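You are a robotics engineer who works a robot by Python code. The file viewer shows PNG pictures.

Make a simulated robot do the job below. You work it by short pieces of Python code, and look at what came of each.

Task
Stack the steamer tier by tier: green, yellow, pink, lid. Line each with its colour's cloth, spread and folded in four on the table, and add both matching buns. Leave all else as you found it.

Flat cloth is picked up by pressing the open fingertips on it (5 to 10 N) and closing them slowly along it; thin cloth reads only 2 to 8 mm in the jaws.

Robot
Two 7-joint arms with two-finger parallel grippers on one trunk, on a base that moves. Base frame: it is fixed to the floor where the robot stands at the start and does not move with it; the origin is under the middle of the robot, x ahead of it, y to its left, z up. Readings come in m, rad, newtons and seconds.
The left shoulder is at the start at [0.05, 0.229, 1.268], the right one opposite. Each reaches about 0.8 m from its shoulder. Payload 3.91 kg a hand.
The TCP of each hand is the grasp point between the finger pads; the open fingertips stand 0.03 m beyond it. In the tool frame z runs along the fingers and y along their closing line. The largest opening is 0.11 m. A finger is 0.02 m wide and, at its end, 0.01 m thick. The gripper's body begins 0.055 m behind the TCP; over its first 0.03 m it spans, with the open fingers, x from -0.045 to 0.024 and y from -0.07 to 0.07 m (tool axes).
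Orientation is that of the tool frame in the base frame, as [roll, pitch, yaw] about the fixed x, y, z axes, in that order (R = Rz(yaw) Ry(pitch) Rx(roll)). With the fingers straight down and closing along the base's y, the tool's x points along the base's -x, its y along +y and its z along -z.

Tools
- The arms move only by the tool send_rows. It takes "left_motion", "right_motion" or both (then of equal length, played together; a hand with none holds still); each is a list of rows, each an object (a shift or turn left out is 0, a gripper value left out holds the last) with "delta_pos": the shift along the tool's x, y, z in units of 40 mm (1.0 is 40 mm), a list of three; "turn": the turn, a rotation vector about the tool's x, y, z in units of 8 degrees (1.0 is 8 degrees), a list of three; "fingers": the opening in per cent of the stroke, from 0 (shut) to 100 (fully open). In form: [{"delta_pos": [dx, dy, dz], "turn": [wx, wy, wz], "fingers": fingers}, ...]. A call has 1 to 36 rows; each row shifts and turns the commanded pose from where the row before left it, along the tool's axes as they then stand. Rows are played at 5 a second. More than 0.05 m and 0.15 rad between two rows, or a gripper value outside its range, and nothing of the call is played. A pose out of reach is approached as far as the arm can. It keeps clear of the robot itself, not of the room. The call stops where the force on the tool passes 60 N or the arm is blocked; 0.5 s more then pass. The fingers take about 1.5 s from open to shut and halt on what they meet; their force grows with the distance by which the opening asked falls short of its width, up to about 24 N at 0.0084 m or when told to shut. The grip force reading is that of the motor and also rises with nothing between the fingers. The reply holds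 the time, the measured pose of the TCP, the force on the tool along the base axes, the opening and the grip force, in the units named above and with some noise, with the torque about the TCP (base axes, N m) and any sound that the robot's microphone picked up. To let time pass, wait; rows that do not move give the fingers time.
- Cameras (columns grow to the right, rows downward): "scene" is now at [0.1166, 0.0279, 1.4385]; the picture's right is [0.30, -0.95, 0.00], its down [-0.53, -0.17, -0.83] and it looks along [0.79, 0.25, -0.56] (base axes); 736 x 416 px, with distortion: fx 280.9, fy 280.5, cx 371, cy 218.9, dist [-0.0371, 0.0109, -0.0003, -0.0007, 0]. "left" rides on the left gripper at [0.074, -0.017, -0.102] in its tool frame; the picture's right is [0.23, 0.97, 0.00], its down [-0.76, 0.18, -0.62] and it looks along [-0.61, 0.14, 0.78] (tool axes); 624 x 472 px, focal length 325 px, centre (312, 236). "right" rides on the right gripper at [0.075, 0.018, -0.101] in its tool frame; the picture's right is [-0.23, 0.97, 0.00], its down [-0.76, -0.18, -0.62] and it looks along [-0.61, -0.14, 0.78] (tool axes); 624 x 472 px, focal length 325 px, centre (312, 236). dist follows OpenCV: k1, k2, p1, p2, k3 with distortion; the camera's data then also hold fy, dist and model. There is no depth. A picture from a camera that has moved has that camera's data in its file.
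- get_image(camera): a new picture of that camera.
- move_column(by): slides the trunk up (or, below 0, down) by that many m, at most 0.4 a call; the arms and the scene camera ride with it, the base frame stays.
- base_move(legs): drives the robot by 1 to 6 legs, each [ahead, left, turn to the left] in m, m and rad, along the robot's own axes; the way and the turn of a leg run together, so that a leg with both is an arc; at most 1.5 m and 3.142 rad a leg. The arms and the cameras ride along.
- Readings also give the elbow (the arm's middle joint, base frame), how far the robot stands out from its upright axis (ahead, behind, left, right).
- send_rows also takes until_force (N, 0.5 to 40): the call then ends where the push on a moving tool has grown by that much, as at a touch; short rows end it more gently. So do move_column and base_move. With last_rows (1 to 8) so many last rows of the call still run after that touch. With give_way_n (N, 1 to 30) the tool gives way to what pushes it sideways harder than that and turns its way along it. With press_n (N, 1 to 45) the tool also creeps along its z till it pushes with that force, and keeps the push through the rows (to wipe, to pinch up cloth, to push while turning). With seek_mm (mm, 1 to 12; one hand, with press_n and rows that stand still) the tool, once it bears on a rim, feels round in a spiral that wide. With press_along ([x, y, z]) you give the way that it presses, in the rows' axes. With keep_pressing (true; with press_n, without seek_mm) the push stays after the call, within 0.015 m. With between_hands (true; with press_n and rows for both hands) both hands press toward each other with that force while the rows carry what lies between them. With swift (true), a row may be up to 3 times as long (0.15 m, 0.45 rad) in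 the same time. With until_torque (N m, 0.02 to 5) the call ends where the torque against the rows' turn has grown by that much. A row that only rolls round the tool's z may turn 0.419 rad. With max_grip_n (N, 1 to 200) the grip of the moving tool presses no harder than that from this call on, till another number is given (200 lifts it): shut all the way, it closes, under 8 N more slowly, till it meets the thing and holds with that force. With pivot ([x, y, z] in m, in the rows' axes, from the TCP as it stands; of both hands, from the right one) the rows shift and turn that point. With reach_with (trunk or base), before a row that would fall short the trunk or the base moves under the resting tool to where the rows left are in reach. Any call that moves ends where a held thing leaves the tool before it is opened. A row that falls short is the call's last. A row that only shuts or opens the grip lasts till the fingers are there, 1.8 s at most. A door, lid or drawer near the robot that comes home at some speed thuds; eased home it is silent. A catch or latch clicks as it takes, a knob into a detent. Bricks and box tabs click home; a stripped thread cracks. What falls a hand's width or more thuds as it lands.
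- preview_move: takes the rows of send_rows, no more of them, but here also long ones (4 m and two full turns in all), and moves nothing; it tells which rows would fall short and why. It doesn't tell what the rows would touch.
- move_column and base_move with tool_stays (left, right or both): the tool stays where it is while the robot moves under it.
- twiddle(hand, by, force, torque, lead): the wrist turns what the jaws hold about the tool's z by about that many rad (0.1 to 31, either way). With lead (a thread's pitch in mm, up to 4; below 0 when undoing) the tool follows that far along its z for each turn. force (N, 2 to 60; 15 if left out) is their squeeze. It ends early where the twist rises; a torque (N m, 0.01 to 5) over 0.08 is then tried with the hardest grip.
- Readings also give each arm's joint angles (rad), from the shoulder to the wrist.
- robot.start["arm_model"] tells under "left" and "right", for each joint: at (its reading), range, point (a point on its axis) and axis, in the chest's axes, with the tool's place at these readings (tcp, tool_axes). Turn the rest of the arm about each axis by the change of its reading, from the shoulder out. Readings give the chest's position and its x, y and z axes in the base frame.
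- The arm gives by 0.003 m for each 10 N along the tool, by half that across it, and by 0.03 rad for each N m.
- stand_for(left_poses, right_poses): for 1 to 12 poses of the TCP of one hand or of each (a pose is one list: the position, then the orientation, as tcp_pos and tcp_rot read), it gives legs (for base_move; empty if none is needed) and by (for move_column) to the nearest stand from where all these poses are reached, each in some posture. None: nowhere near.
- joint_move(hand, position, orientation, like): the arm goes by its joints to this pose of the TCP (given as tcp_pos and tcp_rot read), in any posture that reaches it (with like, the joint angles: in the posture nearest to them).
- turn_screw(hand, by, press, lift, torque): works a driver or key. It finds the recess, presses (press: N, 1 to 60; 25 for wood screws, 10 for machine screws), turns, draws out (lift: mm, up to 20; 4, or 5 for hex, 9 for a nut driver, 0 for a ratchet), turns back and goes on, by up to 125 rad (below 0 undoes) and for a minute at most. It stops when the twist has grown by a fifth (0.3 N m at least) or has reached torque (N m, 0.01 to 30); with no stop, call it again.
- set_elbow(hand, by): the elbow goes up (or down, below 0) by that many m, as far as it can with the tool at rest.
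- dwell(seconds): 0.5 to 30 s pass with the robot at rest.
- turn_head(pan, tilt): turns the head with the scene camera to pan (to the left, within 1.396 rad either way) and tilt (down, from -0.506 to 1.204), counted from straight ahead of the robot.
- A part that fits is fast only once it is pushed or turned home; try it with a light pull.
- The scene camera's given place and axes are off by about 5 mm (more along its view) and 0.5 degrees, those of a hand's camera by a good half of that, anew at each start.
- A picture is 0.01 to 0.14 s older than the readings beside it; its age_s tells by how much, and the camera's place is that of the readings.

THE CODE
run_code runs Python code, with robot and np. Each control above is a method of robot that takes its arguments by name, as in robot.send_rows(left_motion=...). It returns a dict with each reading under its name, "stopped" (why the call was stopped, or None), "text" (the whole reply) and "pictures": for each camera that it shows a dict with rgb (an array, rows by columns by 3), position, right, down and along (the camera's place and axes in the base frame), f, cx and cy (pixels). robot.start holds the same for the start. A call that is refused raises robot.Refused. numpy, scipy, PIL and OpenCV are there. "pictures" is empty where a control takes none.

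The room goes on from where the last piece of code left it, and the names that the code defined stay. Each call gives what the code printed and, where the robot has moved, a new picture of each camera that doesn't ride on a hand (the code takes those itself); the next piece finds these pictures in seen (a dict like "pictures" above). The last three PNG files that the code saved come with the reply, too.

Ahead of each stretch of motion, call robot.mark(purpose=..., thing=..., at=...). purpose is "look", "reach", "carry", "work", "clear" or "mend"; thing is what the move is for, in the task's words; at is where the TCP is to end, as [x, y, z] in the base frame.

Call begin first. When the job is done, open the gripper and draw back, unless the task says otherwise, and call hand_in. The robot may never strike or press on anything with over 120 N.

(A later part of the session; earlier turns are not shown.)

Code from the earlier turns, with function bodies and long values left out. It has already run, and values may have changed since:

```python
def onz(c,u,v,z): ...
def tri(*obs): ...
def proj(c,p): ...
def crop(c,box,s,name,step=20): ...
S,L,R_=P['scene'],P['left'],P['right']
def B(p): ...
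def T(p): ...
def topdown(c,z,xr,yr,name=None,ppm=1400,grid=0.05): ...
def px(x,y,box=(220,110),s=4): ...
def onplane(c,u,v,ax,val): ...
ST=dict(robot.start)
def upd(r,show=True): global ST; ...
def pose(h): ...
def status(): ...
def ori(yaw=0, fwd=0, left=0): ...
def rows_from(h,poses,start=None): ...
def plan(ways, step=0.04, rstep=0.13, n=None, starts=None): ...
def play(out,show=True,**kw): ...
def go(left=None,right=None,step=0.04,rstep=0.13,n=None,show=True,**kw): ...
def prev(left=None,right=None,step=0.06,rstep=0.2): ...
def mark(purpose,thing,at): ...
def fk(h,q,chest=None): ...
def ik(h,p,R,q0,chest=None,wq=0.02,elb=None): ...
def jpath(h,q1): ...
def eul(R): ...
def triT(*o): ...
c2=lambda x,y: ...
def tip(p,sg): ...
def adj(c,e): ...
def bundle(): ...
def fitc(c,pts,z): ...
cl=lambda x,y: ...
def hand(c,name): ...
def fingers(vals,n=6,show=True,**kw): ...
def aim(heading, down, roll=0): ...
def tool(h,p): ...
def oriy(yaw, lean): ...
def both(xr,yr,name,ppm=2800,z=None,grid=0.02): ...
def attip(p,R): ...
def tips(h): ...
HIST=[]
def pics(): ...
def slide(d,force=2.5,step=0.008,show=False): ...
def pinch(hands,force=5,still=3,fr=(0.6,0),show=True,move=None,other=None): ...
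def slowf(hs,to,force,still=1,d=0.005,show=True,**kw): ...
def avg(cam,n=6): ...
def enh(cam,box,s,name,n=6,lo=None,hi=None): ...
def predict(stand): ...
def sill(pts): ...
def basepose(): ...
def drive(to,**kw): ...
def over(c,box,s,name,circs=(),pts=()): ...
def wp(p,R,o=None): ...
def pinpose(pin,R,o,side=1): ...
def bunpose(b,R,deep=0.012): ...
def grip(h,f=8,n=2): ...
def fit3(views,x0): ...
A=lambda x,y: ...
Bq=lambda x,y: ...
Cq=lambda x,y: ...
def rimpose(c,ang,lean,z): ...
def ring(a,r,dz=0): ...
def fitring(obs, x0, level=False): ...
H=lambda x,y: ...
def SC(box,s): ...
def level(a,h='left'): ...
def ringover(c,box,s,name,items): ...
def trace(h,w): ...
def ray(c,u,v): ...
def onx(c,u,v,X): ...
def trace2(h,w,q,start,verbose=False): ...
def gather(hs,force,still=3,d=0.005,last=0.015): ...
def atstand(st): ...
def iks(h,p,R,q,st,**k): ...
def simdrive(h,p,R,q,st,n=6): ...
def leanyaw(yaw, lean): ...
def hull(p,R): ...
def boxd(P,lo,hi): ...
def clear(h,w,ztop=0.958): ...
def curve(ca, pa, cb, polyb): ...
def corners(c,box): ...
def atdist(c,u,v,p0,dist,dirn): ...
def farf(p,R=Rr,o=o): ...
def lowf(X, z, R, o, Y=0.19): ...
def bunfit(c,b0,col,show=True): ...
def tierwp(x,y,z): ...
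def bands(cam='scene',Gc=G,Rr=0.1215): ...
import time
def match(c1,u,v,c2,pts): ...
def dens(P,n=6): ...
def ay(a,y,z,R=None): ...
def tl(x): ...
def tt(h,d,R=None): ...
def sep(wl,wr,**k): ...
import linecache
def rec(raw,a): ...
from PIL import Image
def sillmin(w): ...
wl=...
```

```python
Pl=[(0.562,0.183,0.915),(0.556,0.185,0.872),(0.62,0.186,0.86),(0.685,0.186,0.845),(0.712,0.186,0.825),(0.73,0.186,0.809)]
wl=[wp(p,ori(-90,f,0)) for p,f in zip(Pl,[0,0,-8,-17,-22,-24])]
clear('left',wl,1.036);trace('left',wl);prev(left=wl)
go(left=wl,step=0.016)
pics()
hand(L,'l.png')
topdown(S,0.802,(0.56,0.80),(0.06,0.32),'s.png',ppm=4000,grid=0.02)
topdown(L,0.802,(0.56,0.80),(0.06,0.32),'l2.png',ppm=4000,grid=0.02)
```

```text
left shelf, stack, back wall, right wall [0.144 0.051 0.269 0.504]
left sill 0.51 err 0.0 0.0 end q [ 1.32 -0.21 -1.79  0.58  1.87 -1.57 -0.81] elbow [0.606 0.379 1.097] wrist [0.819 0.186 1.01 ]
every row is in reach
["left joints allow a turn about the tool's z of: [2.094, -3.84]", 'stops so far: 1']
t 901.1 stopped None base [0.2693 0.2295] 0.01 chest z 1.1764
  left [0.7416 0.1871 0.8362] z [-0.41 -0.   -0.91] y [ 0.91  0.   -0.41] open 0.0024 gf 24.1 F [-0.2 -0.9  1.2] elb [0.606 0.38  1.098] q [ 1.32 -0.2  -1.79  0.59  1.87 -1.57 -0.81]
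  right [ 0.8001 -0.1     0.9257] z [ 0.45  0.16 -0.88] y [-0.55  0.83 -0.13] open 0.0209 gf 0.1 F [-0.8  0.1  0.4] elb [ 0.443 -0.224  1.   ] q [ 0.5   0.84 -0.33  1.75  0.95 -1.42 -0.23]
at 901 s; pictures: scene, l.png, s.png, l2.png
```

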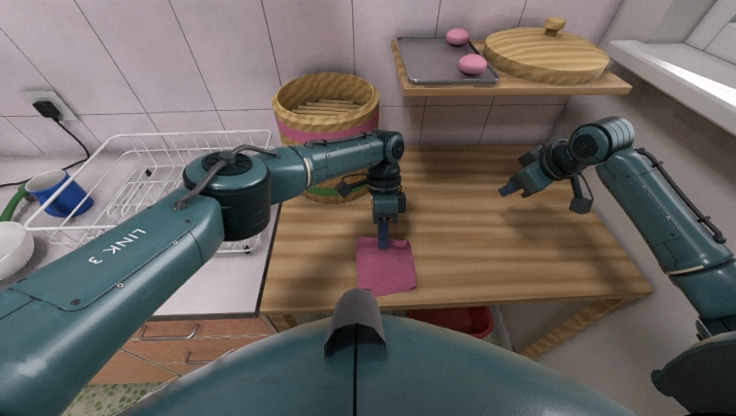

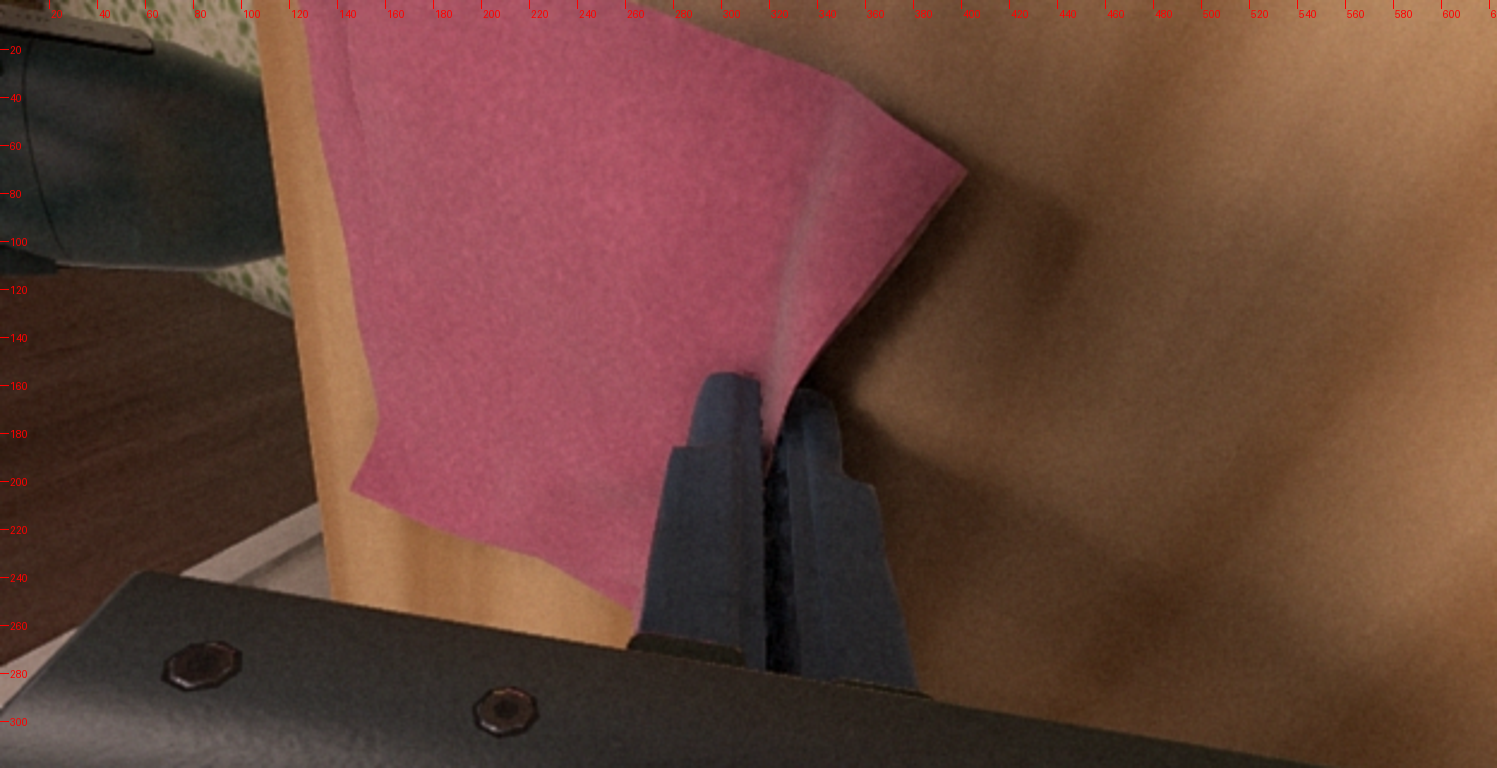

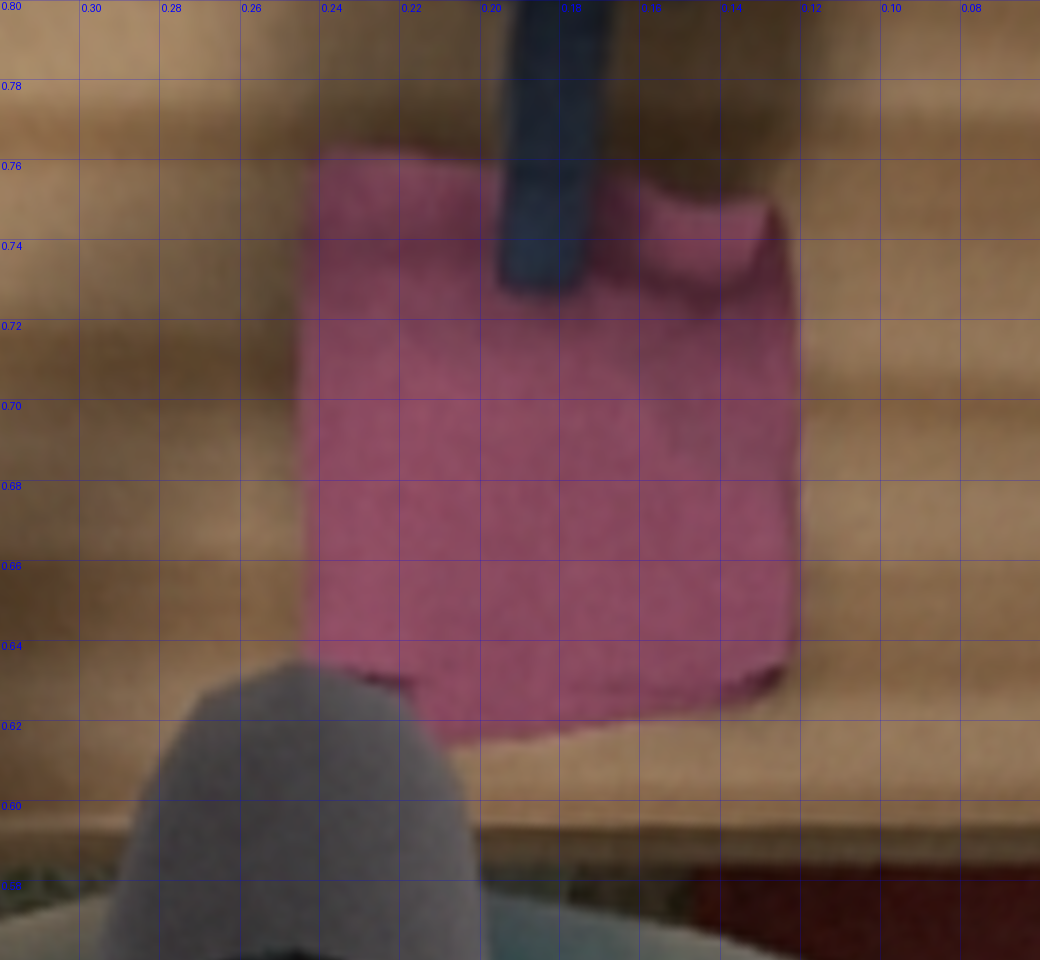

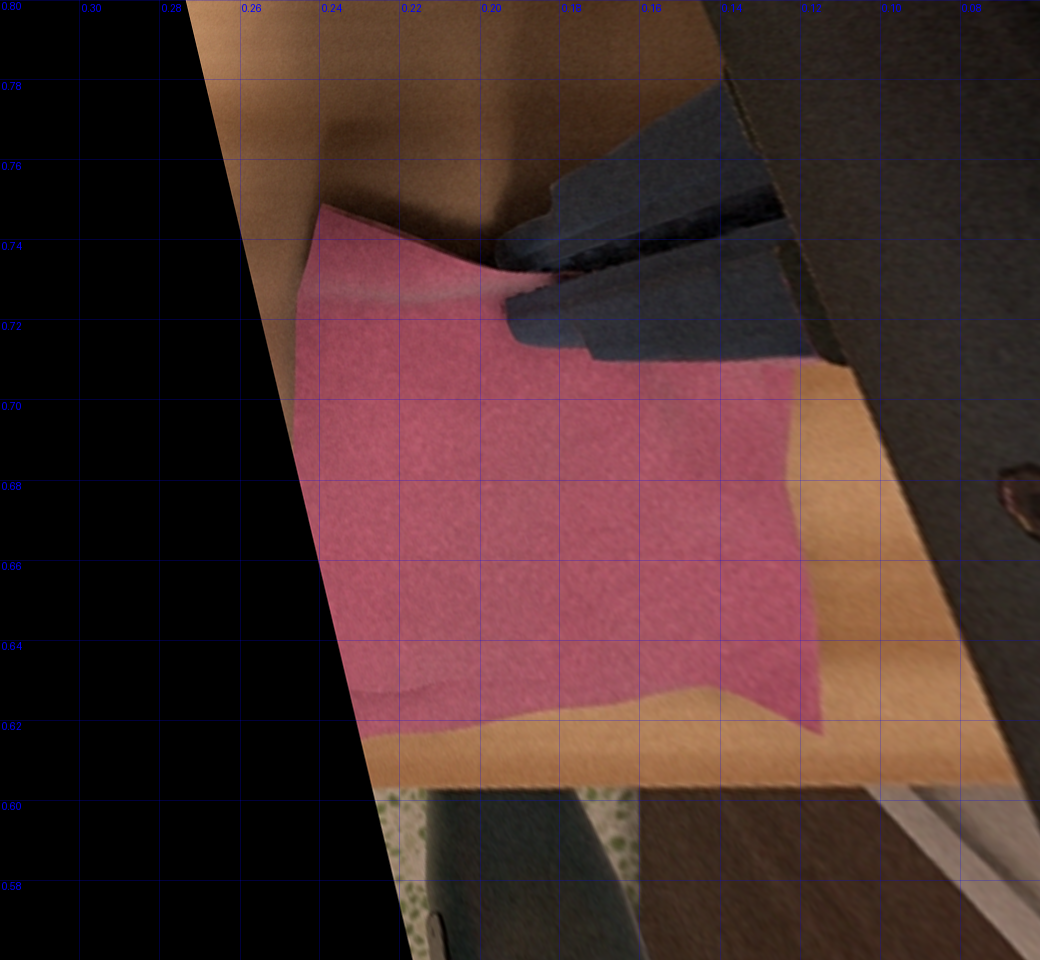

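```python
enh('scene',(345,225,430,305),13,'s.png',n=6,hi=110)
enh('left',(100,0,420,290),4,'l.png',n=4)
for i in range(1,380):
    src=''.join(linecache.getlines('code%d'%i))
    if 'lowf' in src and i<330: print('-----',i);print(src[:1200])
```

```text
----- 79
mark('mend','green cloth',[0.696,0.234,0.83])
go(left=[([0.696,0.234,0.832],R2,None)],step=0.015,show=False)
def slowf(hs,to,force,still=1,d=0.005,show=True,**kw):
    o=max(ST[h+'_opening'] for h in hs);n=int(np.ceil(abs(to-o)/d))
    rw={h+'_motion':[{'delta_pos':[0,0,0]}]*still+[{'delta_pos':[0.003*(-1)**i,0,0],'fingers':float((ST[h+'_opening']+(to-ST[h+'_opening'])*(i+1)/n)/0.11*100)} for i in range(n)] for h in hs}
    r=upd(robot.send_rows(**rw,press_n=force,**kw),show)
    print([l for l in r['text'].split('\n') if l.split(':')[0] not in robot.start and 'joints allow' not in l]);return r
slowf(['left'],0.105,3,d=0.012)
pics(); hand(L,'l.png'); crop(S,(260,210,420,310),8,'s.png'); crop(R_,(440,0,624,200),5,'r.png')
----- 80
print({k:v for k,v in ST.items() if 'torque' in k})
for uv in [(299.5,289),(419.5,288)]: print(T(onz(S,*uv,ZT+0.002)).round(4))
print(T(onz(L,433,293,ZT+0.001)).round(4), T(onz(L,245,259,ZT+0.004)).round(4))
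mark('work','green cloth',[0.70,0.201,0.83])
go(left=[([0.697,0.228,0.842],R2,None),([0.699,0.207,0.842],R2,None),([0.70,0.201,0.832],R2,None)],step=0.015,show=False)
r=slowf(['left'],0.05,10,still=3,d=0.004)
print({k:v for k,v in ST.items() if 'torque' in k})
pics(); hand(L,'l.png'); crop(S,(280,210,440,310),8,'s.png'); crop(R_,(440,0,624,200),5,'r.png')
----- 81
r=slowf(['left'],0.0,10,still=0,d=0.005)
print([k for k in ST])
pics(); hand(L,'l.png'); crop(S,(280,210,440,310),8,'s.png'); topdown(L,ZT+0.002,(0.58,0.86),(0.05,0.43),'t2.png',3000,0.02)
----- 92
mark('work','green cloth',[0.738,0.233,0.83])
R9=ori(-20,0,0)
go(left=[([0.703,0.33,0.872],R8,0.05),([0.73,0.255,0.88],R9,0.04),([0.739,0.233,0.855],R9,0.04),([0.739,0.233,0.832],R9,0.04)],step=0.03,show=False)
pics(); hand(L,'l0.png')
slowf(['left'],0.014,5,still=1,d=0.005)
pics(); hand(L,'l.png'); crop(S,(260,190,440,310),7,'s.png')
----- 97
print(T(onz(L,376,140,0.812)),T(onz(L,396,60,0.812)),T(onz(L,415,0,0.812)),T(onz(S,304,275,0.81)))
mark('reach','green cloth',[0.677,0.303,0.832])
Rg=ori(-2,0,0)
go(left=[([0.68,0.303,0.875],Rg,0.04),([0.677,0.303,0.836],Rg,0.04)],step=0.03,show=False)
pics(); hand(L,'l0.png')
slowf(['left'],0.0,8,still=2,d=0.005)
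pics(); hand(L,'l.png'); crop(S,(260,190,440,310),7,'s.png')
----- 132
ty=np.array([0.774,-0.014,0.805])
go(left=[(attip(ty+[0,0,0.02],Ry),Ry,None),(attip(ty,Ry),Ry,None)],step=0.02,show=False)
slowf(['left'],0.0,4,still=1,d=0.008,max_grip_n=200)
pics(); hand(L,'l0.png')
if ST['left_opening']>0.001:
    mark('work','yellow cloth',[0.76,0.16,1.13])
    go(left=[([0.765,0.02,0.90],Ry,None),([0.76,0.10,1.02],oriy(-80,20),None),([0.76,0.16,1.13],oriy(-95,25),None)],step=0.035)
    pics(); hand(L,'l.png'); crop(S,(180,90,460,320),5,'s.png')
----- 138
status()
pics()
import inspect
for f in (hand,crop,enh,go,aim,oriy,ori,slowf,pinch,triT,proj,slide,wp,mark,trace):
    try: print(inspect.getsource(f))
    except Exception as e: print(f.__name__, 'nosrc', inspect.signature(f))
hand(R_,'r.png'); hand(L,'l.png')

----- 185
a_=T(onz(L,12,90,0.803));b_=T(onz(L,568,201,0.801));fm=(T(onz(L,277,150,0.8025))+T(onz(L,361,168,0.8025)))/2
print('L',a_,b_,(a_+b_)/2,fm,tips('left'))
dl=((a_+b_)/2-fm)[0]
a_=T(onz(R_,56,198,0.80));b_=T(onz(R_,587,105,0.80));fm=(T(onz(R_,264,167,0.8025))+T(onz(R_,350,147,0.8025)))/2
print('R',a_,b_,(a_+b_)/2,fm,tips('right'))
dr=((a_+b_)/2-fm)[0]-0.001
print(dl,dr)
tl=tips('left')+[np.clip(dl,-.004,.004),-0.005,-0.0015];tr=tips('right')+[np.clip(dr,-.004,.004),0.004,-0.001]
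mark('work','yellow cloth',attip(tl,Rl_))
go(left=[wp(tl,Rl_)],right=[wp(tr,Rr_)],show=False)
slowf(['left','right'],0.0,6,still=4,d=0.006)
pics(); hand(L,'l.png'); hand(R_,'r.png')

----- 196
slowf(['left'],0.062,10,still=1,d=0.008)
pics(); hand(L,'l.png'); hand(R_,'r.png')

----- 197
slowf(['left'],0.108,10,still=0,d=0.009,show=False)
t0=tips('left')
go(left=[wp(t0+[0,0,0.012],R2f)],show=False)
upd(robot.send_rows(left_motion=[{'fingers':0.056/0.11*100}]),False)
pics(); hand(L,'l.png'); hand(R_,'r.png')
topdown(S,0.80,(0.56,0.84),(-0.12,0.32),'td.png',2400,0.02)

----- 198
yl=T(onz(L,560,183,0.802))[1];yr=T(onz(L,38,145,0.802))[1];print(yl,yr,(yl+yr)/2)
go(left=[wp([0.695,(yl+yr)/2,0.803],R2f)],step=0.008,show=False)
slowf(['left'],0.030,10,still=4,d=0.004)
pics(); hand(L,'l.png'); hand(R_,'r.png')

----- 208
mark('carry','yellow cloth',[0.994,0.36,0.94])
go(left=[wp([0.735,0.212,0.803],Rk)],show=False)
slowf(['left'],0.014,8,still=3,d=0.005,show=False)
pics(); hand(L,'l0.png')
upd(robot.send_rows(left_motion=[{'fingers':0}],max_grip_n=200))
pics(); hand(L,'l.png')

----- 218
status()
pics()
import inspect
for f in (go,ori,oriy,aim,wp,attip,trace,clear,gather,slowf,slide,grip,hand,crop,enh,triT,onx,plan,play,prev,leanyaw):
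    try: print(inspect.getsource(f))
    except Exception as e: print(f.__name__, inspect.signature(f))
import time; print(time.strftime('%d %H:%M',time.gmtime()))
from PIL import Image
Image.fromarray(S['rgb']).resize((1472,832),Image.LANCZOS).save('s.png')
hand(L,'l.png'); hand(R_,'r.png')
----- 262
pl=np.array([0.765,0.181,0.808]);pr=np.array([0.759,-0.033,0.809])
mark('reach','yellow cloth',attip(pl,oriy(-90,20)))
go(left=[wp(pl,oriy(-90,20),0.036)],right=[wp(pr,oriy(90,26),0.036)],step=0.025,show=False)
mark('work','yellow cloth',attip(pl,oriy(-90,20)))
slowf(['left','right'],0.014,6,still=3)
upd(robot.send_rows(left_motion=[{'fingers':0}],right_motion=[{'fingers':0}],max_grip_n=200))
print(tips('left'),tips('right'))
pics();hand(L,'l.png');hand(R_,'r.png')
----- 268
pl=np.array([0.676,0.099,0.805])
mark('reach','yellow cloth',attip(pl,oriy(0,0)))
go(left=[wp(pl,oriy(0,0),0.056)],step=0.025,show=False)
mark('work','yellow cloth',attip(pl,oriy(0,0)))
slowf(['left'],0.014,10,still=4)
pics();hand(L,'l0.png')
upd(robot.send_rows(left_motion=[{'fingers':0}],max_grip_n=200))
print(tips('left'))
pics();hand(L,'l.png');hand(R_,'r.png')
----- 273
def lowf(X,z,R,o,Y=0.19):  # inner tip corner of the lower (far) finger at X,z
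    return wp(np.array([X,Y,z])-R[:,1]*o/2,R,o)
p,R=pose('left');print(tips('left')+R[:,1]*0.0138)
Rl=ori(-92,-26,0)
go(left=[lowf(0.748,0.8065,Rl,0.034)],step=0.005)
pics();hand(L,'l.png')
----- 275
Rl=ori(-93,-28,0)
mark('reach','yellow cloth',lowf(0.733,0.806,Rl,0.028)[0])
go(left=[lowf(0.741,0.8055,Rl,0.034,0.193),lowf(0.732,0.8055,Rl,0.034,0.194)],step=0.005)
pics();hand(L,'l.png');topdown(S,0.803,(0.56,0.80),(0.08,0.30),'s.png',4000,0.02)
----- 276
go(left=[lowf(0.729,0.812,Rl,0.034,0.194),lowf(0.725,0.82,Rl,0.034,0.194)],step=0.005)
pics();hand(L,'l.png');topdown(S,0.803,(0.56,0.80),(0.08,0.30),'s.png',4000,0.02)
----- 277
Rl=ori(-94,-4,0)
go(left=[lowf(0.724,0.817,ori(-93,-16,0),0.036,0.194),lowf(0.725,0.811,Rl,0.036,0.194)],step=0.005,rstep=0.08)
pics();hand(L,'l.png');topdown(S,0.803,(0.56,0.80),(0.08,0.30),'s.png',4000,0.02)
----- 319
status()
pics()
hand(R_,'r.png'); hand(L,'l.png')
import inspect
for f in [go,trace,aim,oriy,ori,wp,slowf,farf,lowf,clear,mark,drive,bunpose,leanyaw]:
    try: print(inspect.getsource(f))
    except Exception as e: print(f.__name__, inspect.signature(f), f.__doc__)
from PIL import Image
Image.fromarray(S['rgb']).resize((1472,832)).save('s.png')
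at 901 s; pictures: s.png, l.png
```

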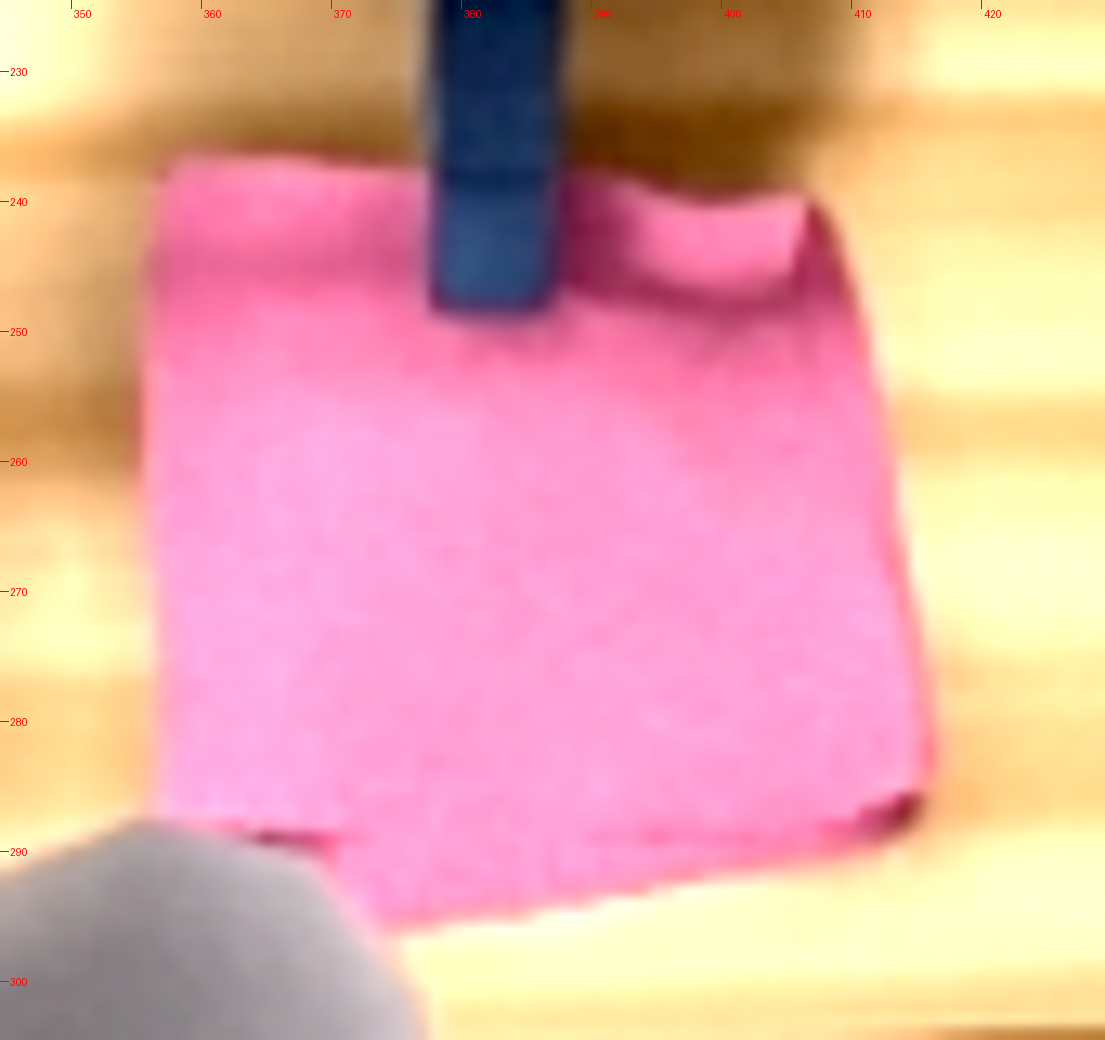

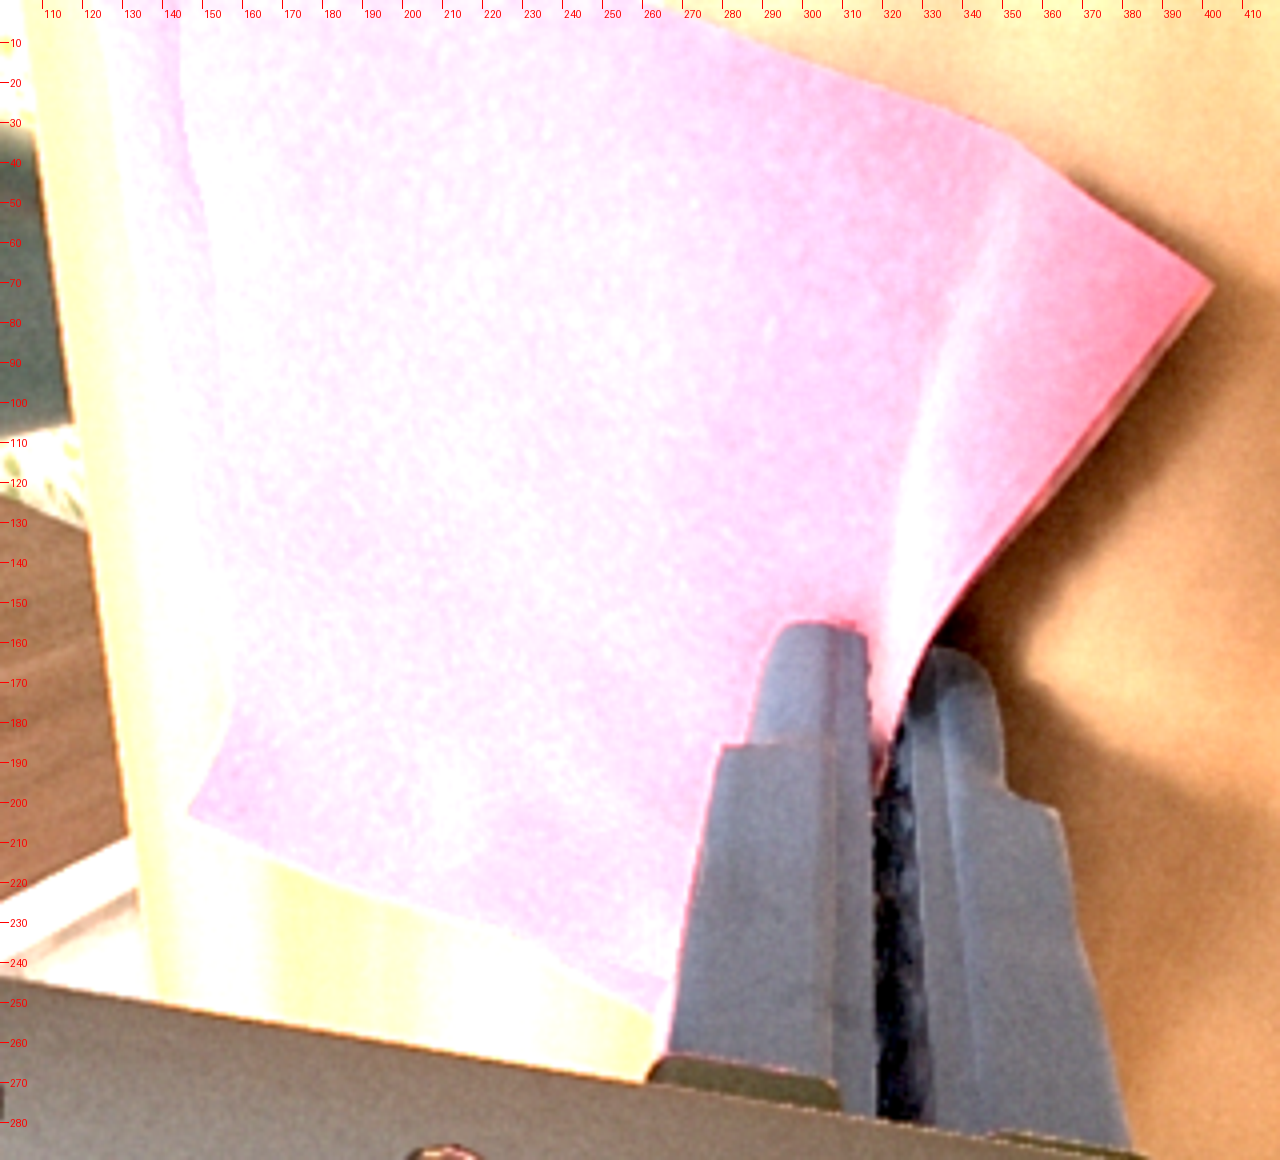

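```python
idx=[]
for i,(s_,l_,r_) in enumerate(HIST):
    p_=T(np.array(l_['position']))
    if 0.70<p_[0]<0.82 and 0.22<p_[1]<0.30 and 0.88<p_[2]<0.98:
        px_=l_['rgb'][100:140,200:260].reshape(-1,3).mean(0)
        if px_[2]<0.35*px_[0] and i>130: idx.append(i)
print(idx)
ims=[Image.fromarray(HIST[i][1]['rgb'][0:300,80:460]).resize((570,450)) for i in idx[-9:]]
W=Image.new('RGB',(570*3,450*3))
for k,im in enumerate(ims): W.paste(im,(570*(k%3),450*(k//3)))
W.save('h.png')
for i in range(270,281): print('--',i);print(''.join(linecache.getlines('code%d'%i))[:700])
```

```text
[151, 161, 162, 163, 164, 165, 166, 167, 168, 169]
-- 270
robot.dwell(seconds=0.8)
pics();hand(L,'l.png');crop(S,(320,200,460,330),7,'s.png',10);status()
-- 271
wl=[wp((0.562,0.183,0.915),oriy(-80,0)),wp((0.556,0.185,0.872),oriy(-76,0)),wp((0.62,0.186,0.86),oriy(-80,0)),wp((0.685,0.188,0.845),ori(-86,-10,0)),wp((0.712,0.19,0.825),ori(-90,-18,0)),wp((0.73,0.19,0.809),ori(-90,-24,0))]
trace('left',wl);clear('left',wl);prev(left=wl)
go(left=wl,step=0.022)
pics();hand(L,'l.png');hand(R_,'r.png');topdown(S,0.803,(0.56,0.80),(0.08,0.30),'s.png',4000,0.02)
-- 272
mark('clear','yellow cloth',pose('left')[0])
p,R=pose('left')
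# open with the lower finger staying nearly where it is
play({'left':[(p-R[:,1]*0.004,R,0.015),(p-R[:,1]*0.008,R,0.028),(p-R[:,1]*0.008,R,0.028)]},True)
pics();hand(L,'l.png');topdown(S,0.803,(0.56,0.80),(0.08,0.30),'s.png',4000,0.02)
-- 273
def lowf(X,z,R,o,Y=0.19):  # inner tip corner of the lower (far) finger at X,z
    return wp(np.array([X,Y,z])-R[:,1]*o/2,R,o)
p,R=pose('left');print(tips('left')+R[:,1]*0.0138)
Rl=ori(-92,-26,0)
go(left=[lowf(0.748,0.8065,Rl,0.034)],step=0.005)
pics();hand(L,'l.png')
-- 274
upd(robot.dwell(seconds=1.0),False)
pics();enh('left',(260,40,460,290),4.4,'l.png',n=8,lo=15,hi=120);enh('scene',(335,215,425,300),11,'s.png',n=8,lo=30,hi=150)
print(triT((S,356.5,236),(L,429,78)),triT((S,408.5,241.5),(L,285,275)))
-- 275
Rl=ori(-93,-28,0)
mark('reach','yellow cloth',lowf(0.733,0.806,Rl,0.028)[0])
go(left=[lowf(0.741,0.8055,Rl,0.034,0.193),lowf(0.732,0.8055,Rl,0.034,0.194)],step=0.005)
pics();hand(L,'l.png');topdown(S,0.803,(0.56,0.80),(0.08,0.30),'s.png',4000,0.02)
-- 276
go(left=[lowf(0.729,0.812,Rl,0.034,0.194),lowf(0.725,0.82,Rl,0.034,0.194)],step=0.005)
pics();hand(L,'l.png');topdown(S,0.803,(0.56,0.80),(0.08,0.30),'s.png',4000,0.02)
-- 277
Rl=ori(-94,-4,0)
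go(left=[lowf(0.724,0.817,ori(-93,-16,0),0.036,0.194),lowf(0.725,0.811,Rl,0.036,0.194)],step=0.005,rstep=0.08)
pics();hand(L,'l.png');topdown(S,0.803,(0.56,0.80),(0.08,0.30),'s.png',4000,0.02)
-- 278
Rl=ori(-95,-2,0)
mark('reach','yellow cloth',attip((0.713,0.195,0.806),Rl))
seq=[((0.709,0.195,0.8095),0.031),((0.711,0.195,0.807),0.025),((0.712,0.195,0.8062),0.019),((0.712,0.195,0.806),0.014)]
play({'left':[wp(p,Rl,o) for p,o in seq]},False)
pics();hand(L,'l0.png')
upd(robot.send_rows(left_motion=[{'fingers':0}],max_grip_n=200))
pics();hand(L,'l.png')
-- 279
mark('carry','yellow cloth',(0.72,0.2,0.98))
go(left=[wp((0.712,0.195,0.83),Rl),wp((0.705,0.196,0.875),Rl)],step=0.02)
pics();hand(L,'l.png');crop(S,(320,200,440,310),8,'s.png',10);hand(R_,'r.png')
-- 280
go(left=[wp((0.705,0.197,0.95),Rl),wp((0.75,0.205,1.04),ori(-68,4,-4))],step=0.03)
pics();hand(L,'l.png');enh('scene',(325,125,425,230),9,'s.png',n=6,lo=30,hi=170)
at 901 s; pictures: h.png
```

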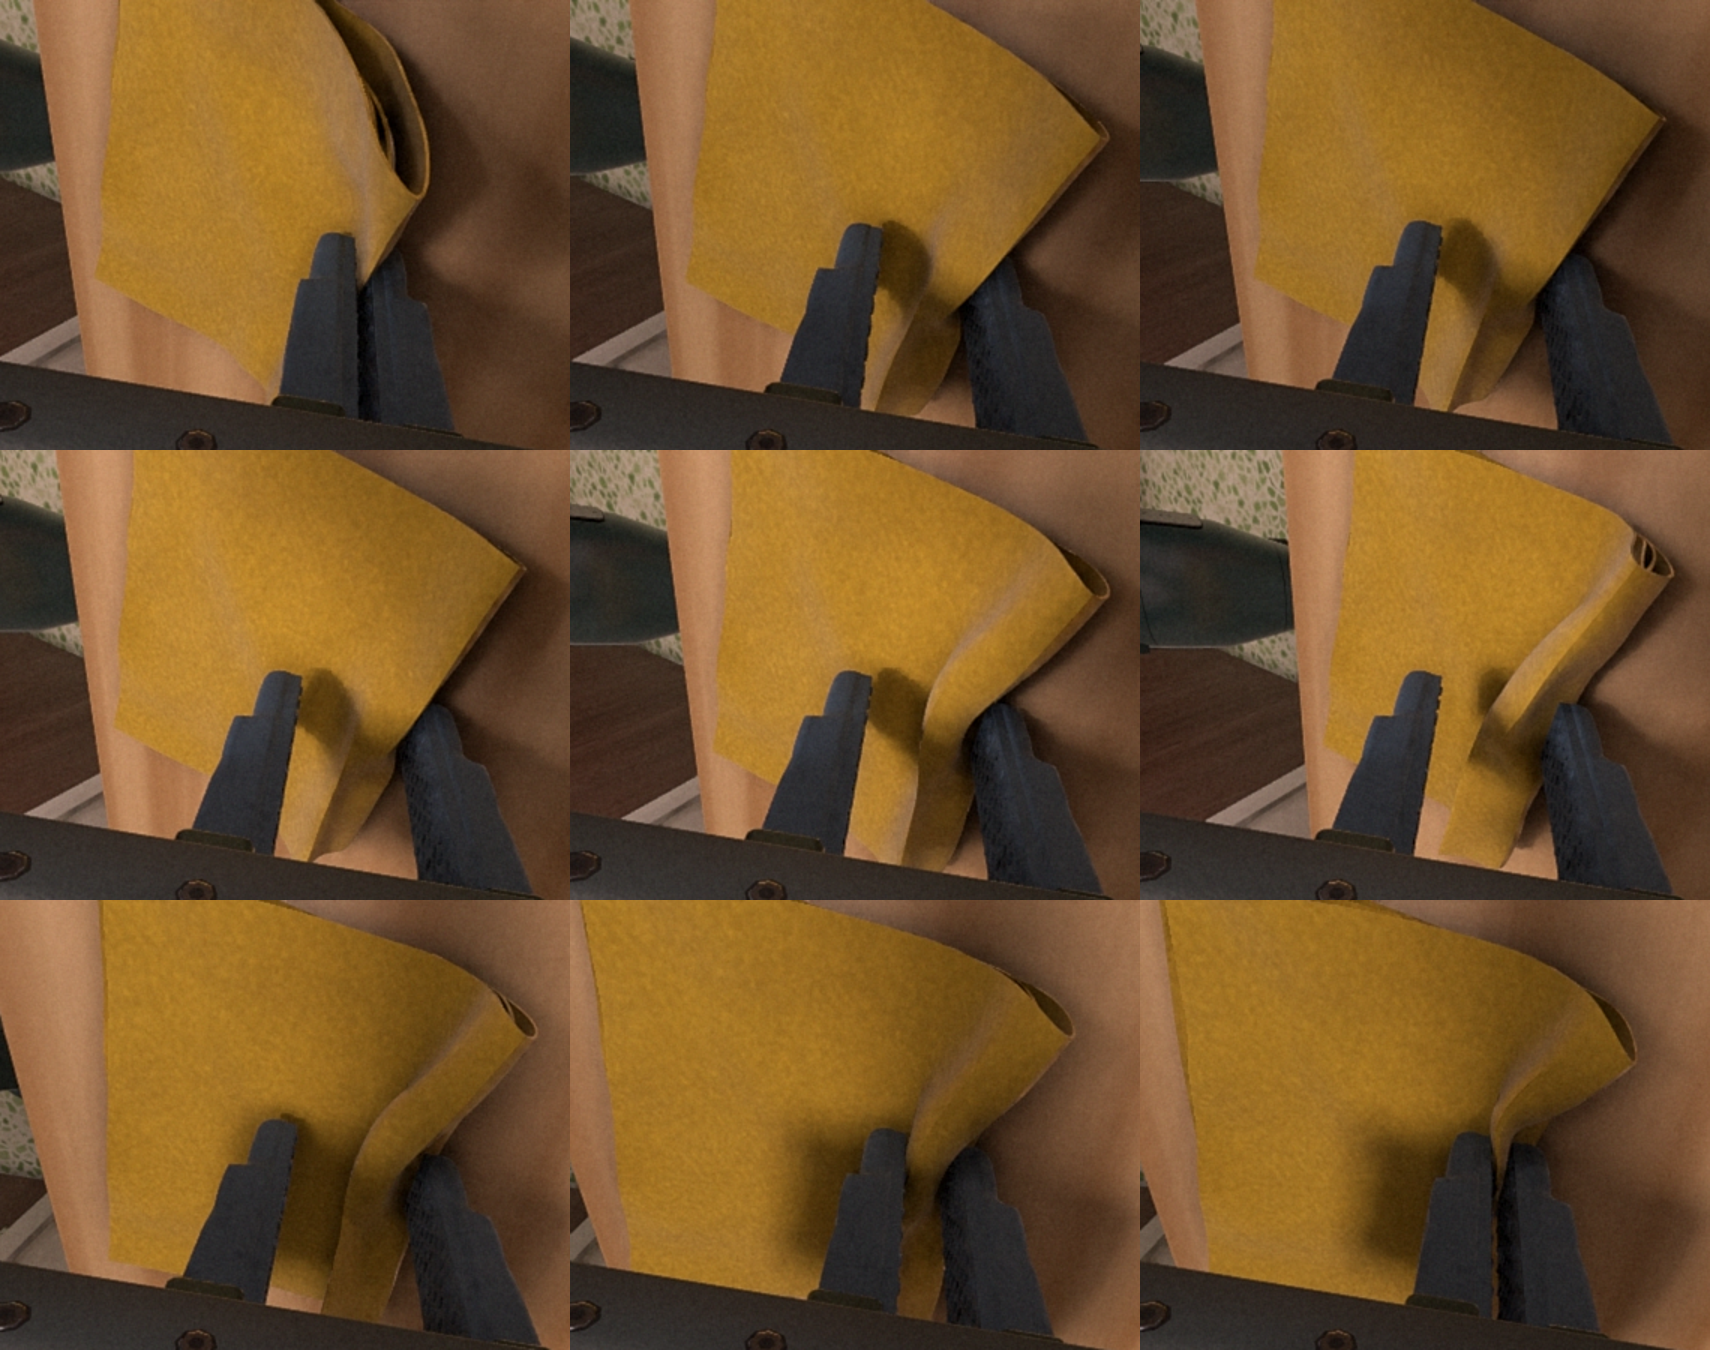

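```python
mark('clear','pink cloth',pose('left')[0])
p,R=pose('left')
play({'left':[(p-R[:,1]*0.004,R,0.015),(p-R[:,1]*0.008,R,0.028),(p-R[:,1]*0.008,R,0.028)]},True)
print(tips('left')+R[:,1]*0.014)
pics();hand(L,'l.png');topdown(S,0.803,(0.56,0.80),(0.08,0.30),'s.png',4000,0.02)
```

```text
["left joints allow a turn about the tool's z of: [2.269, -3.84]", 'stops so far: 1']
t 902.1 stopped None base [0.2693 0.2295] 0.01 chest z 1.1764
  left [0.7349 0.1869 0.8394] z [-0.41 -0.   -0.91] y [ 0.91  0.   -0.41] open 0.0283 gf 0.0 F [ 0.1 -0.5  0.3] elb [0.61  0.392 1.1  ] q [ 1.33 -0.17 -1.79  0.68  1.87 -1.56 -0.76]
  right [ 0.8001 -0.1     0.9256] z [ 0.45  0.16 -0.88] y [-0.55  0.83 -0.13] open 0.0209 gf 0.0 F [-0.6  0.   0.3] elb [ 0.443 -0.224  1.   ] q [ 0.5   0.84 -0.33  1.75  0.95 -1.42 -0.23]
[0.7355 0.1869 0.8063]
at 902 s; pictures: scene, l.png, s.png
```

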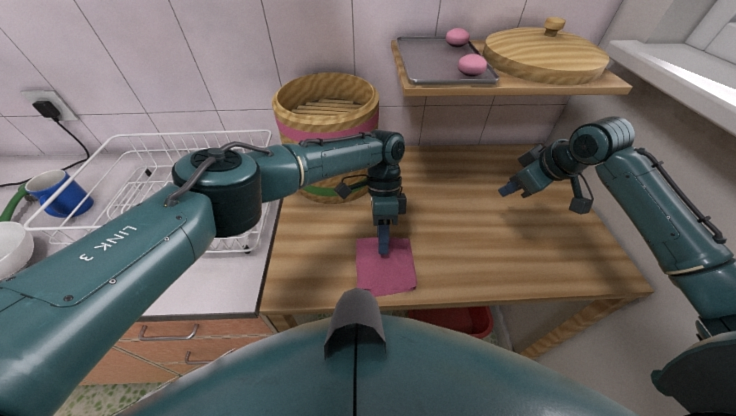

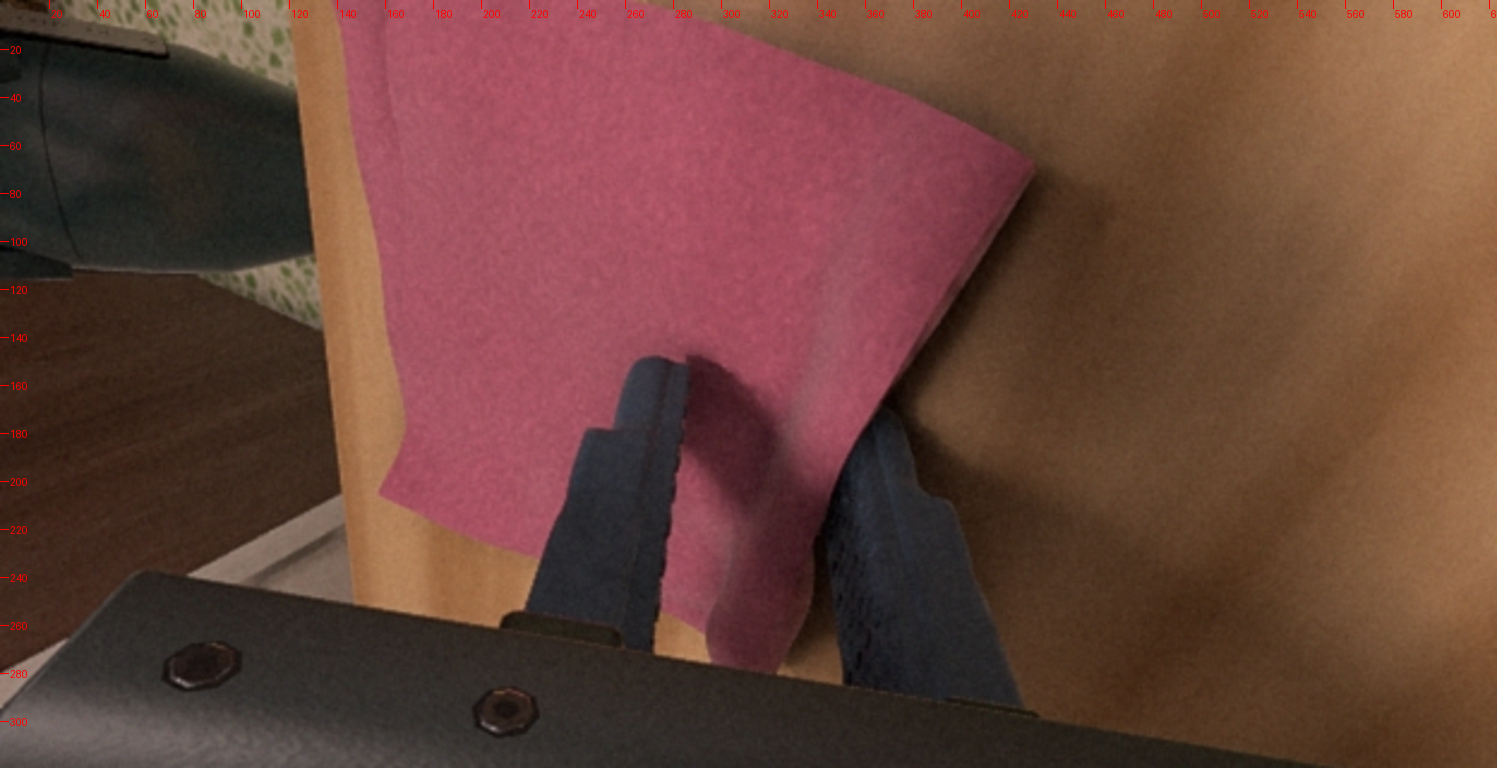

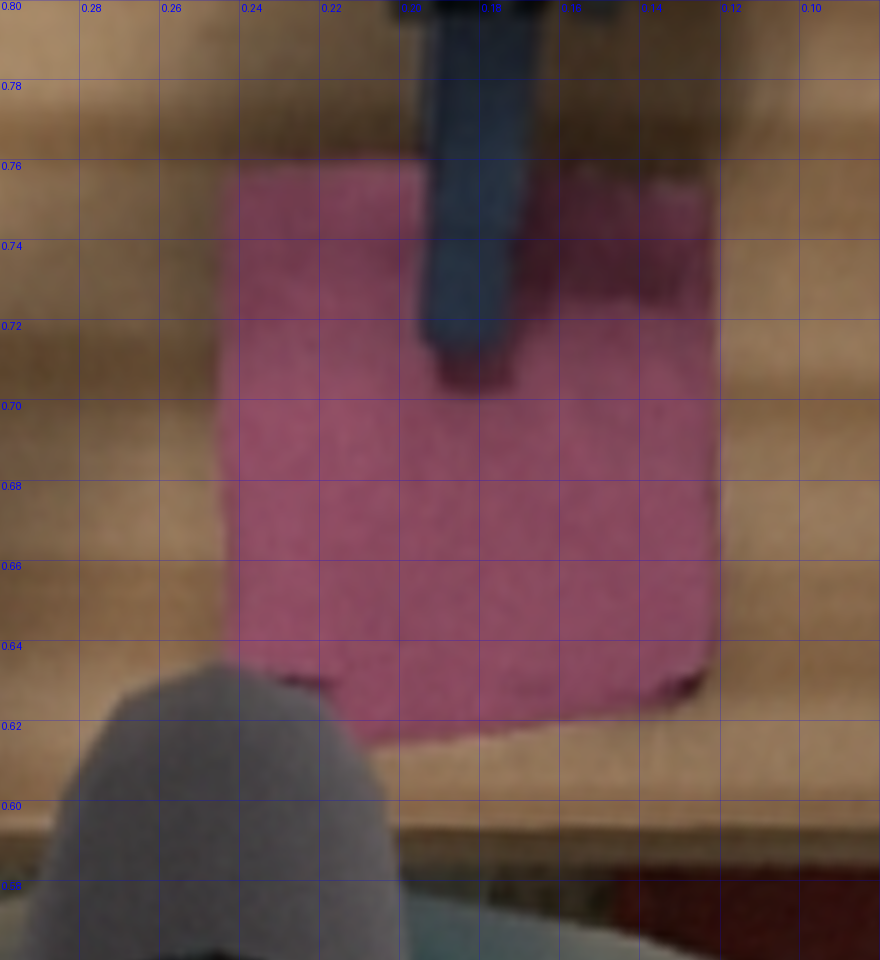

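```python
Rl=ori(-90,-25,0)
go(left=[lowf(0.753,0.8065,Rl,0.034,0.186)],step=0.006,show=False)
upd(robot.dwell(seconds=1.2))
pics();hand(L,'l.png');topdown(S,0.803,(0.56,0.80),(0.08,0.30),'s.png',4000,0.02)
```

```text
["left joints allow a turn about the tool's z of: [2.094, -3.84]", 'stops so far: 1']
t 904.5 stopped None base [0.2693 0.2295] 0.01 chest z 1.1764
  left [0.7499 0.1861 0.8411] z [-0.42 -0.   -0.91] y [ 0.91  0.   -0.42] open 0.0343 gf 0.0 F [-0.1 -0.6 -0.1] elb [0.6   0.36  1.097] q [ 1.31 -0.27 -1.78  0.43  1.87 -1.62 -0.88]
  right [ 0.8001 -0.1     0.9256] z [ 0.45  0.16 -0.88] y [-0.55  0.83 -0.13] open 0.0209 gf 0.1 F [-0.7  0.1  0.2] elb [ 0.443 -0.224  1.   ] q [ 0.5   0.84 -0.33  1.75  0.95 -1.42 -0.23]
at 905 s; pictures: scene, l.png, s.png
```

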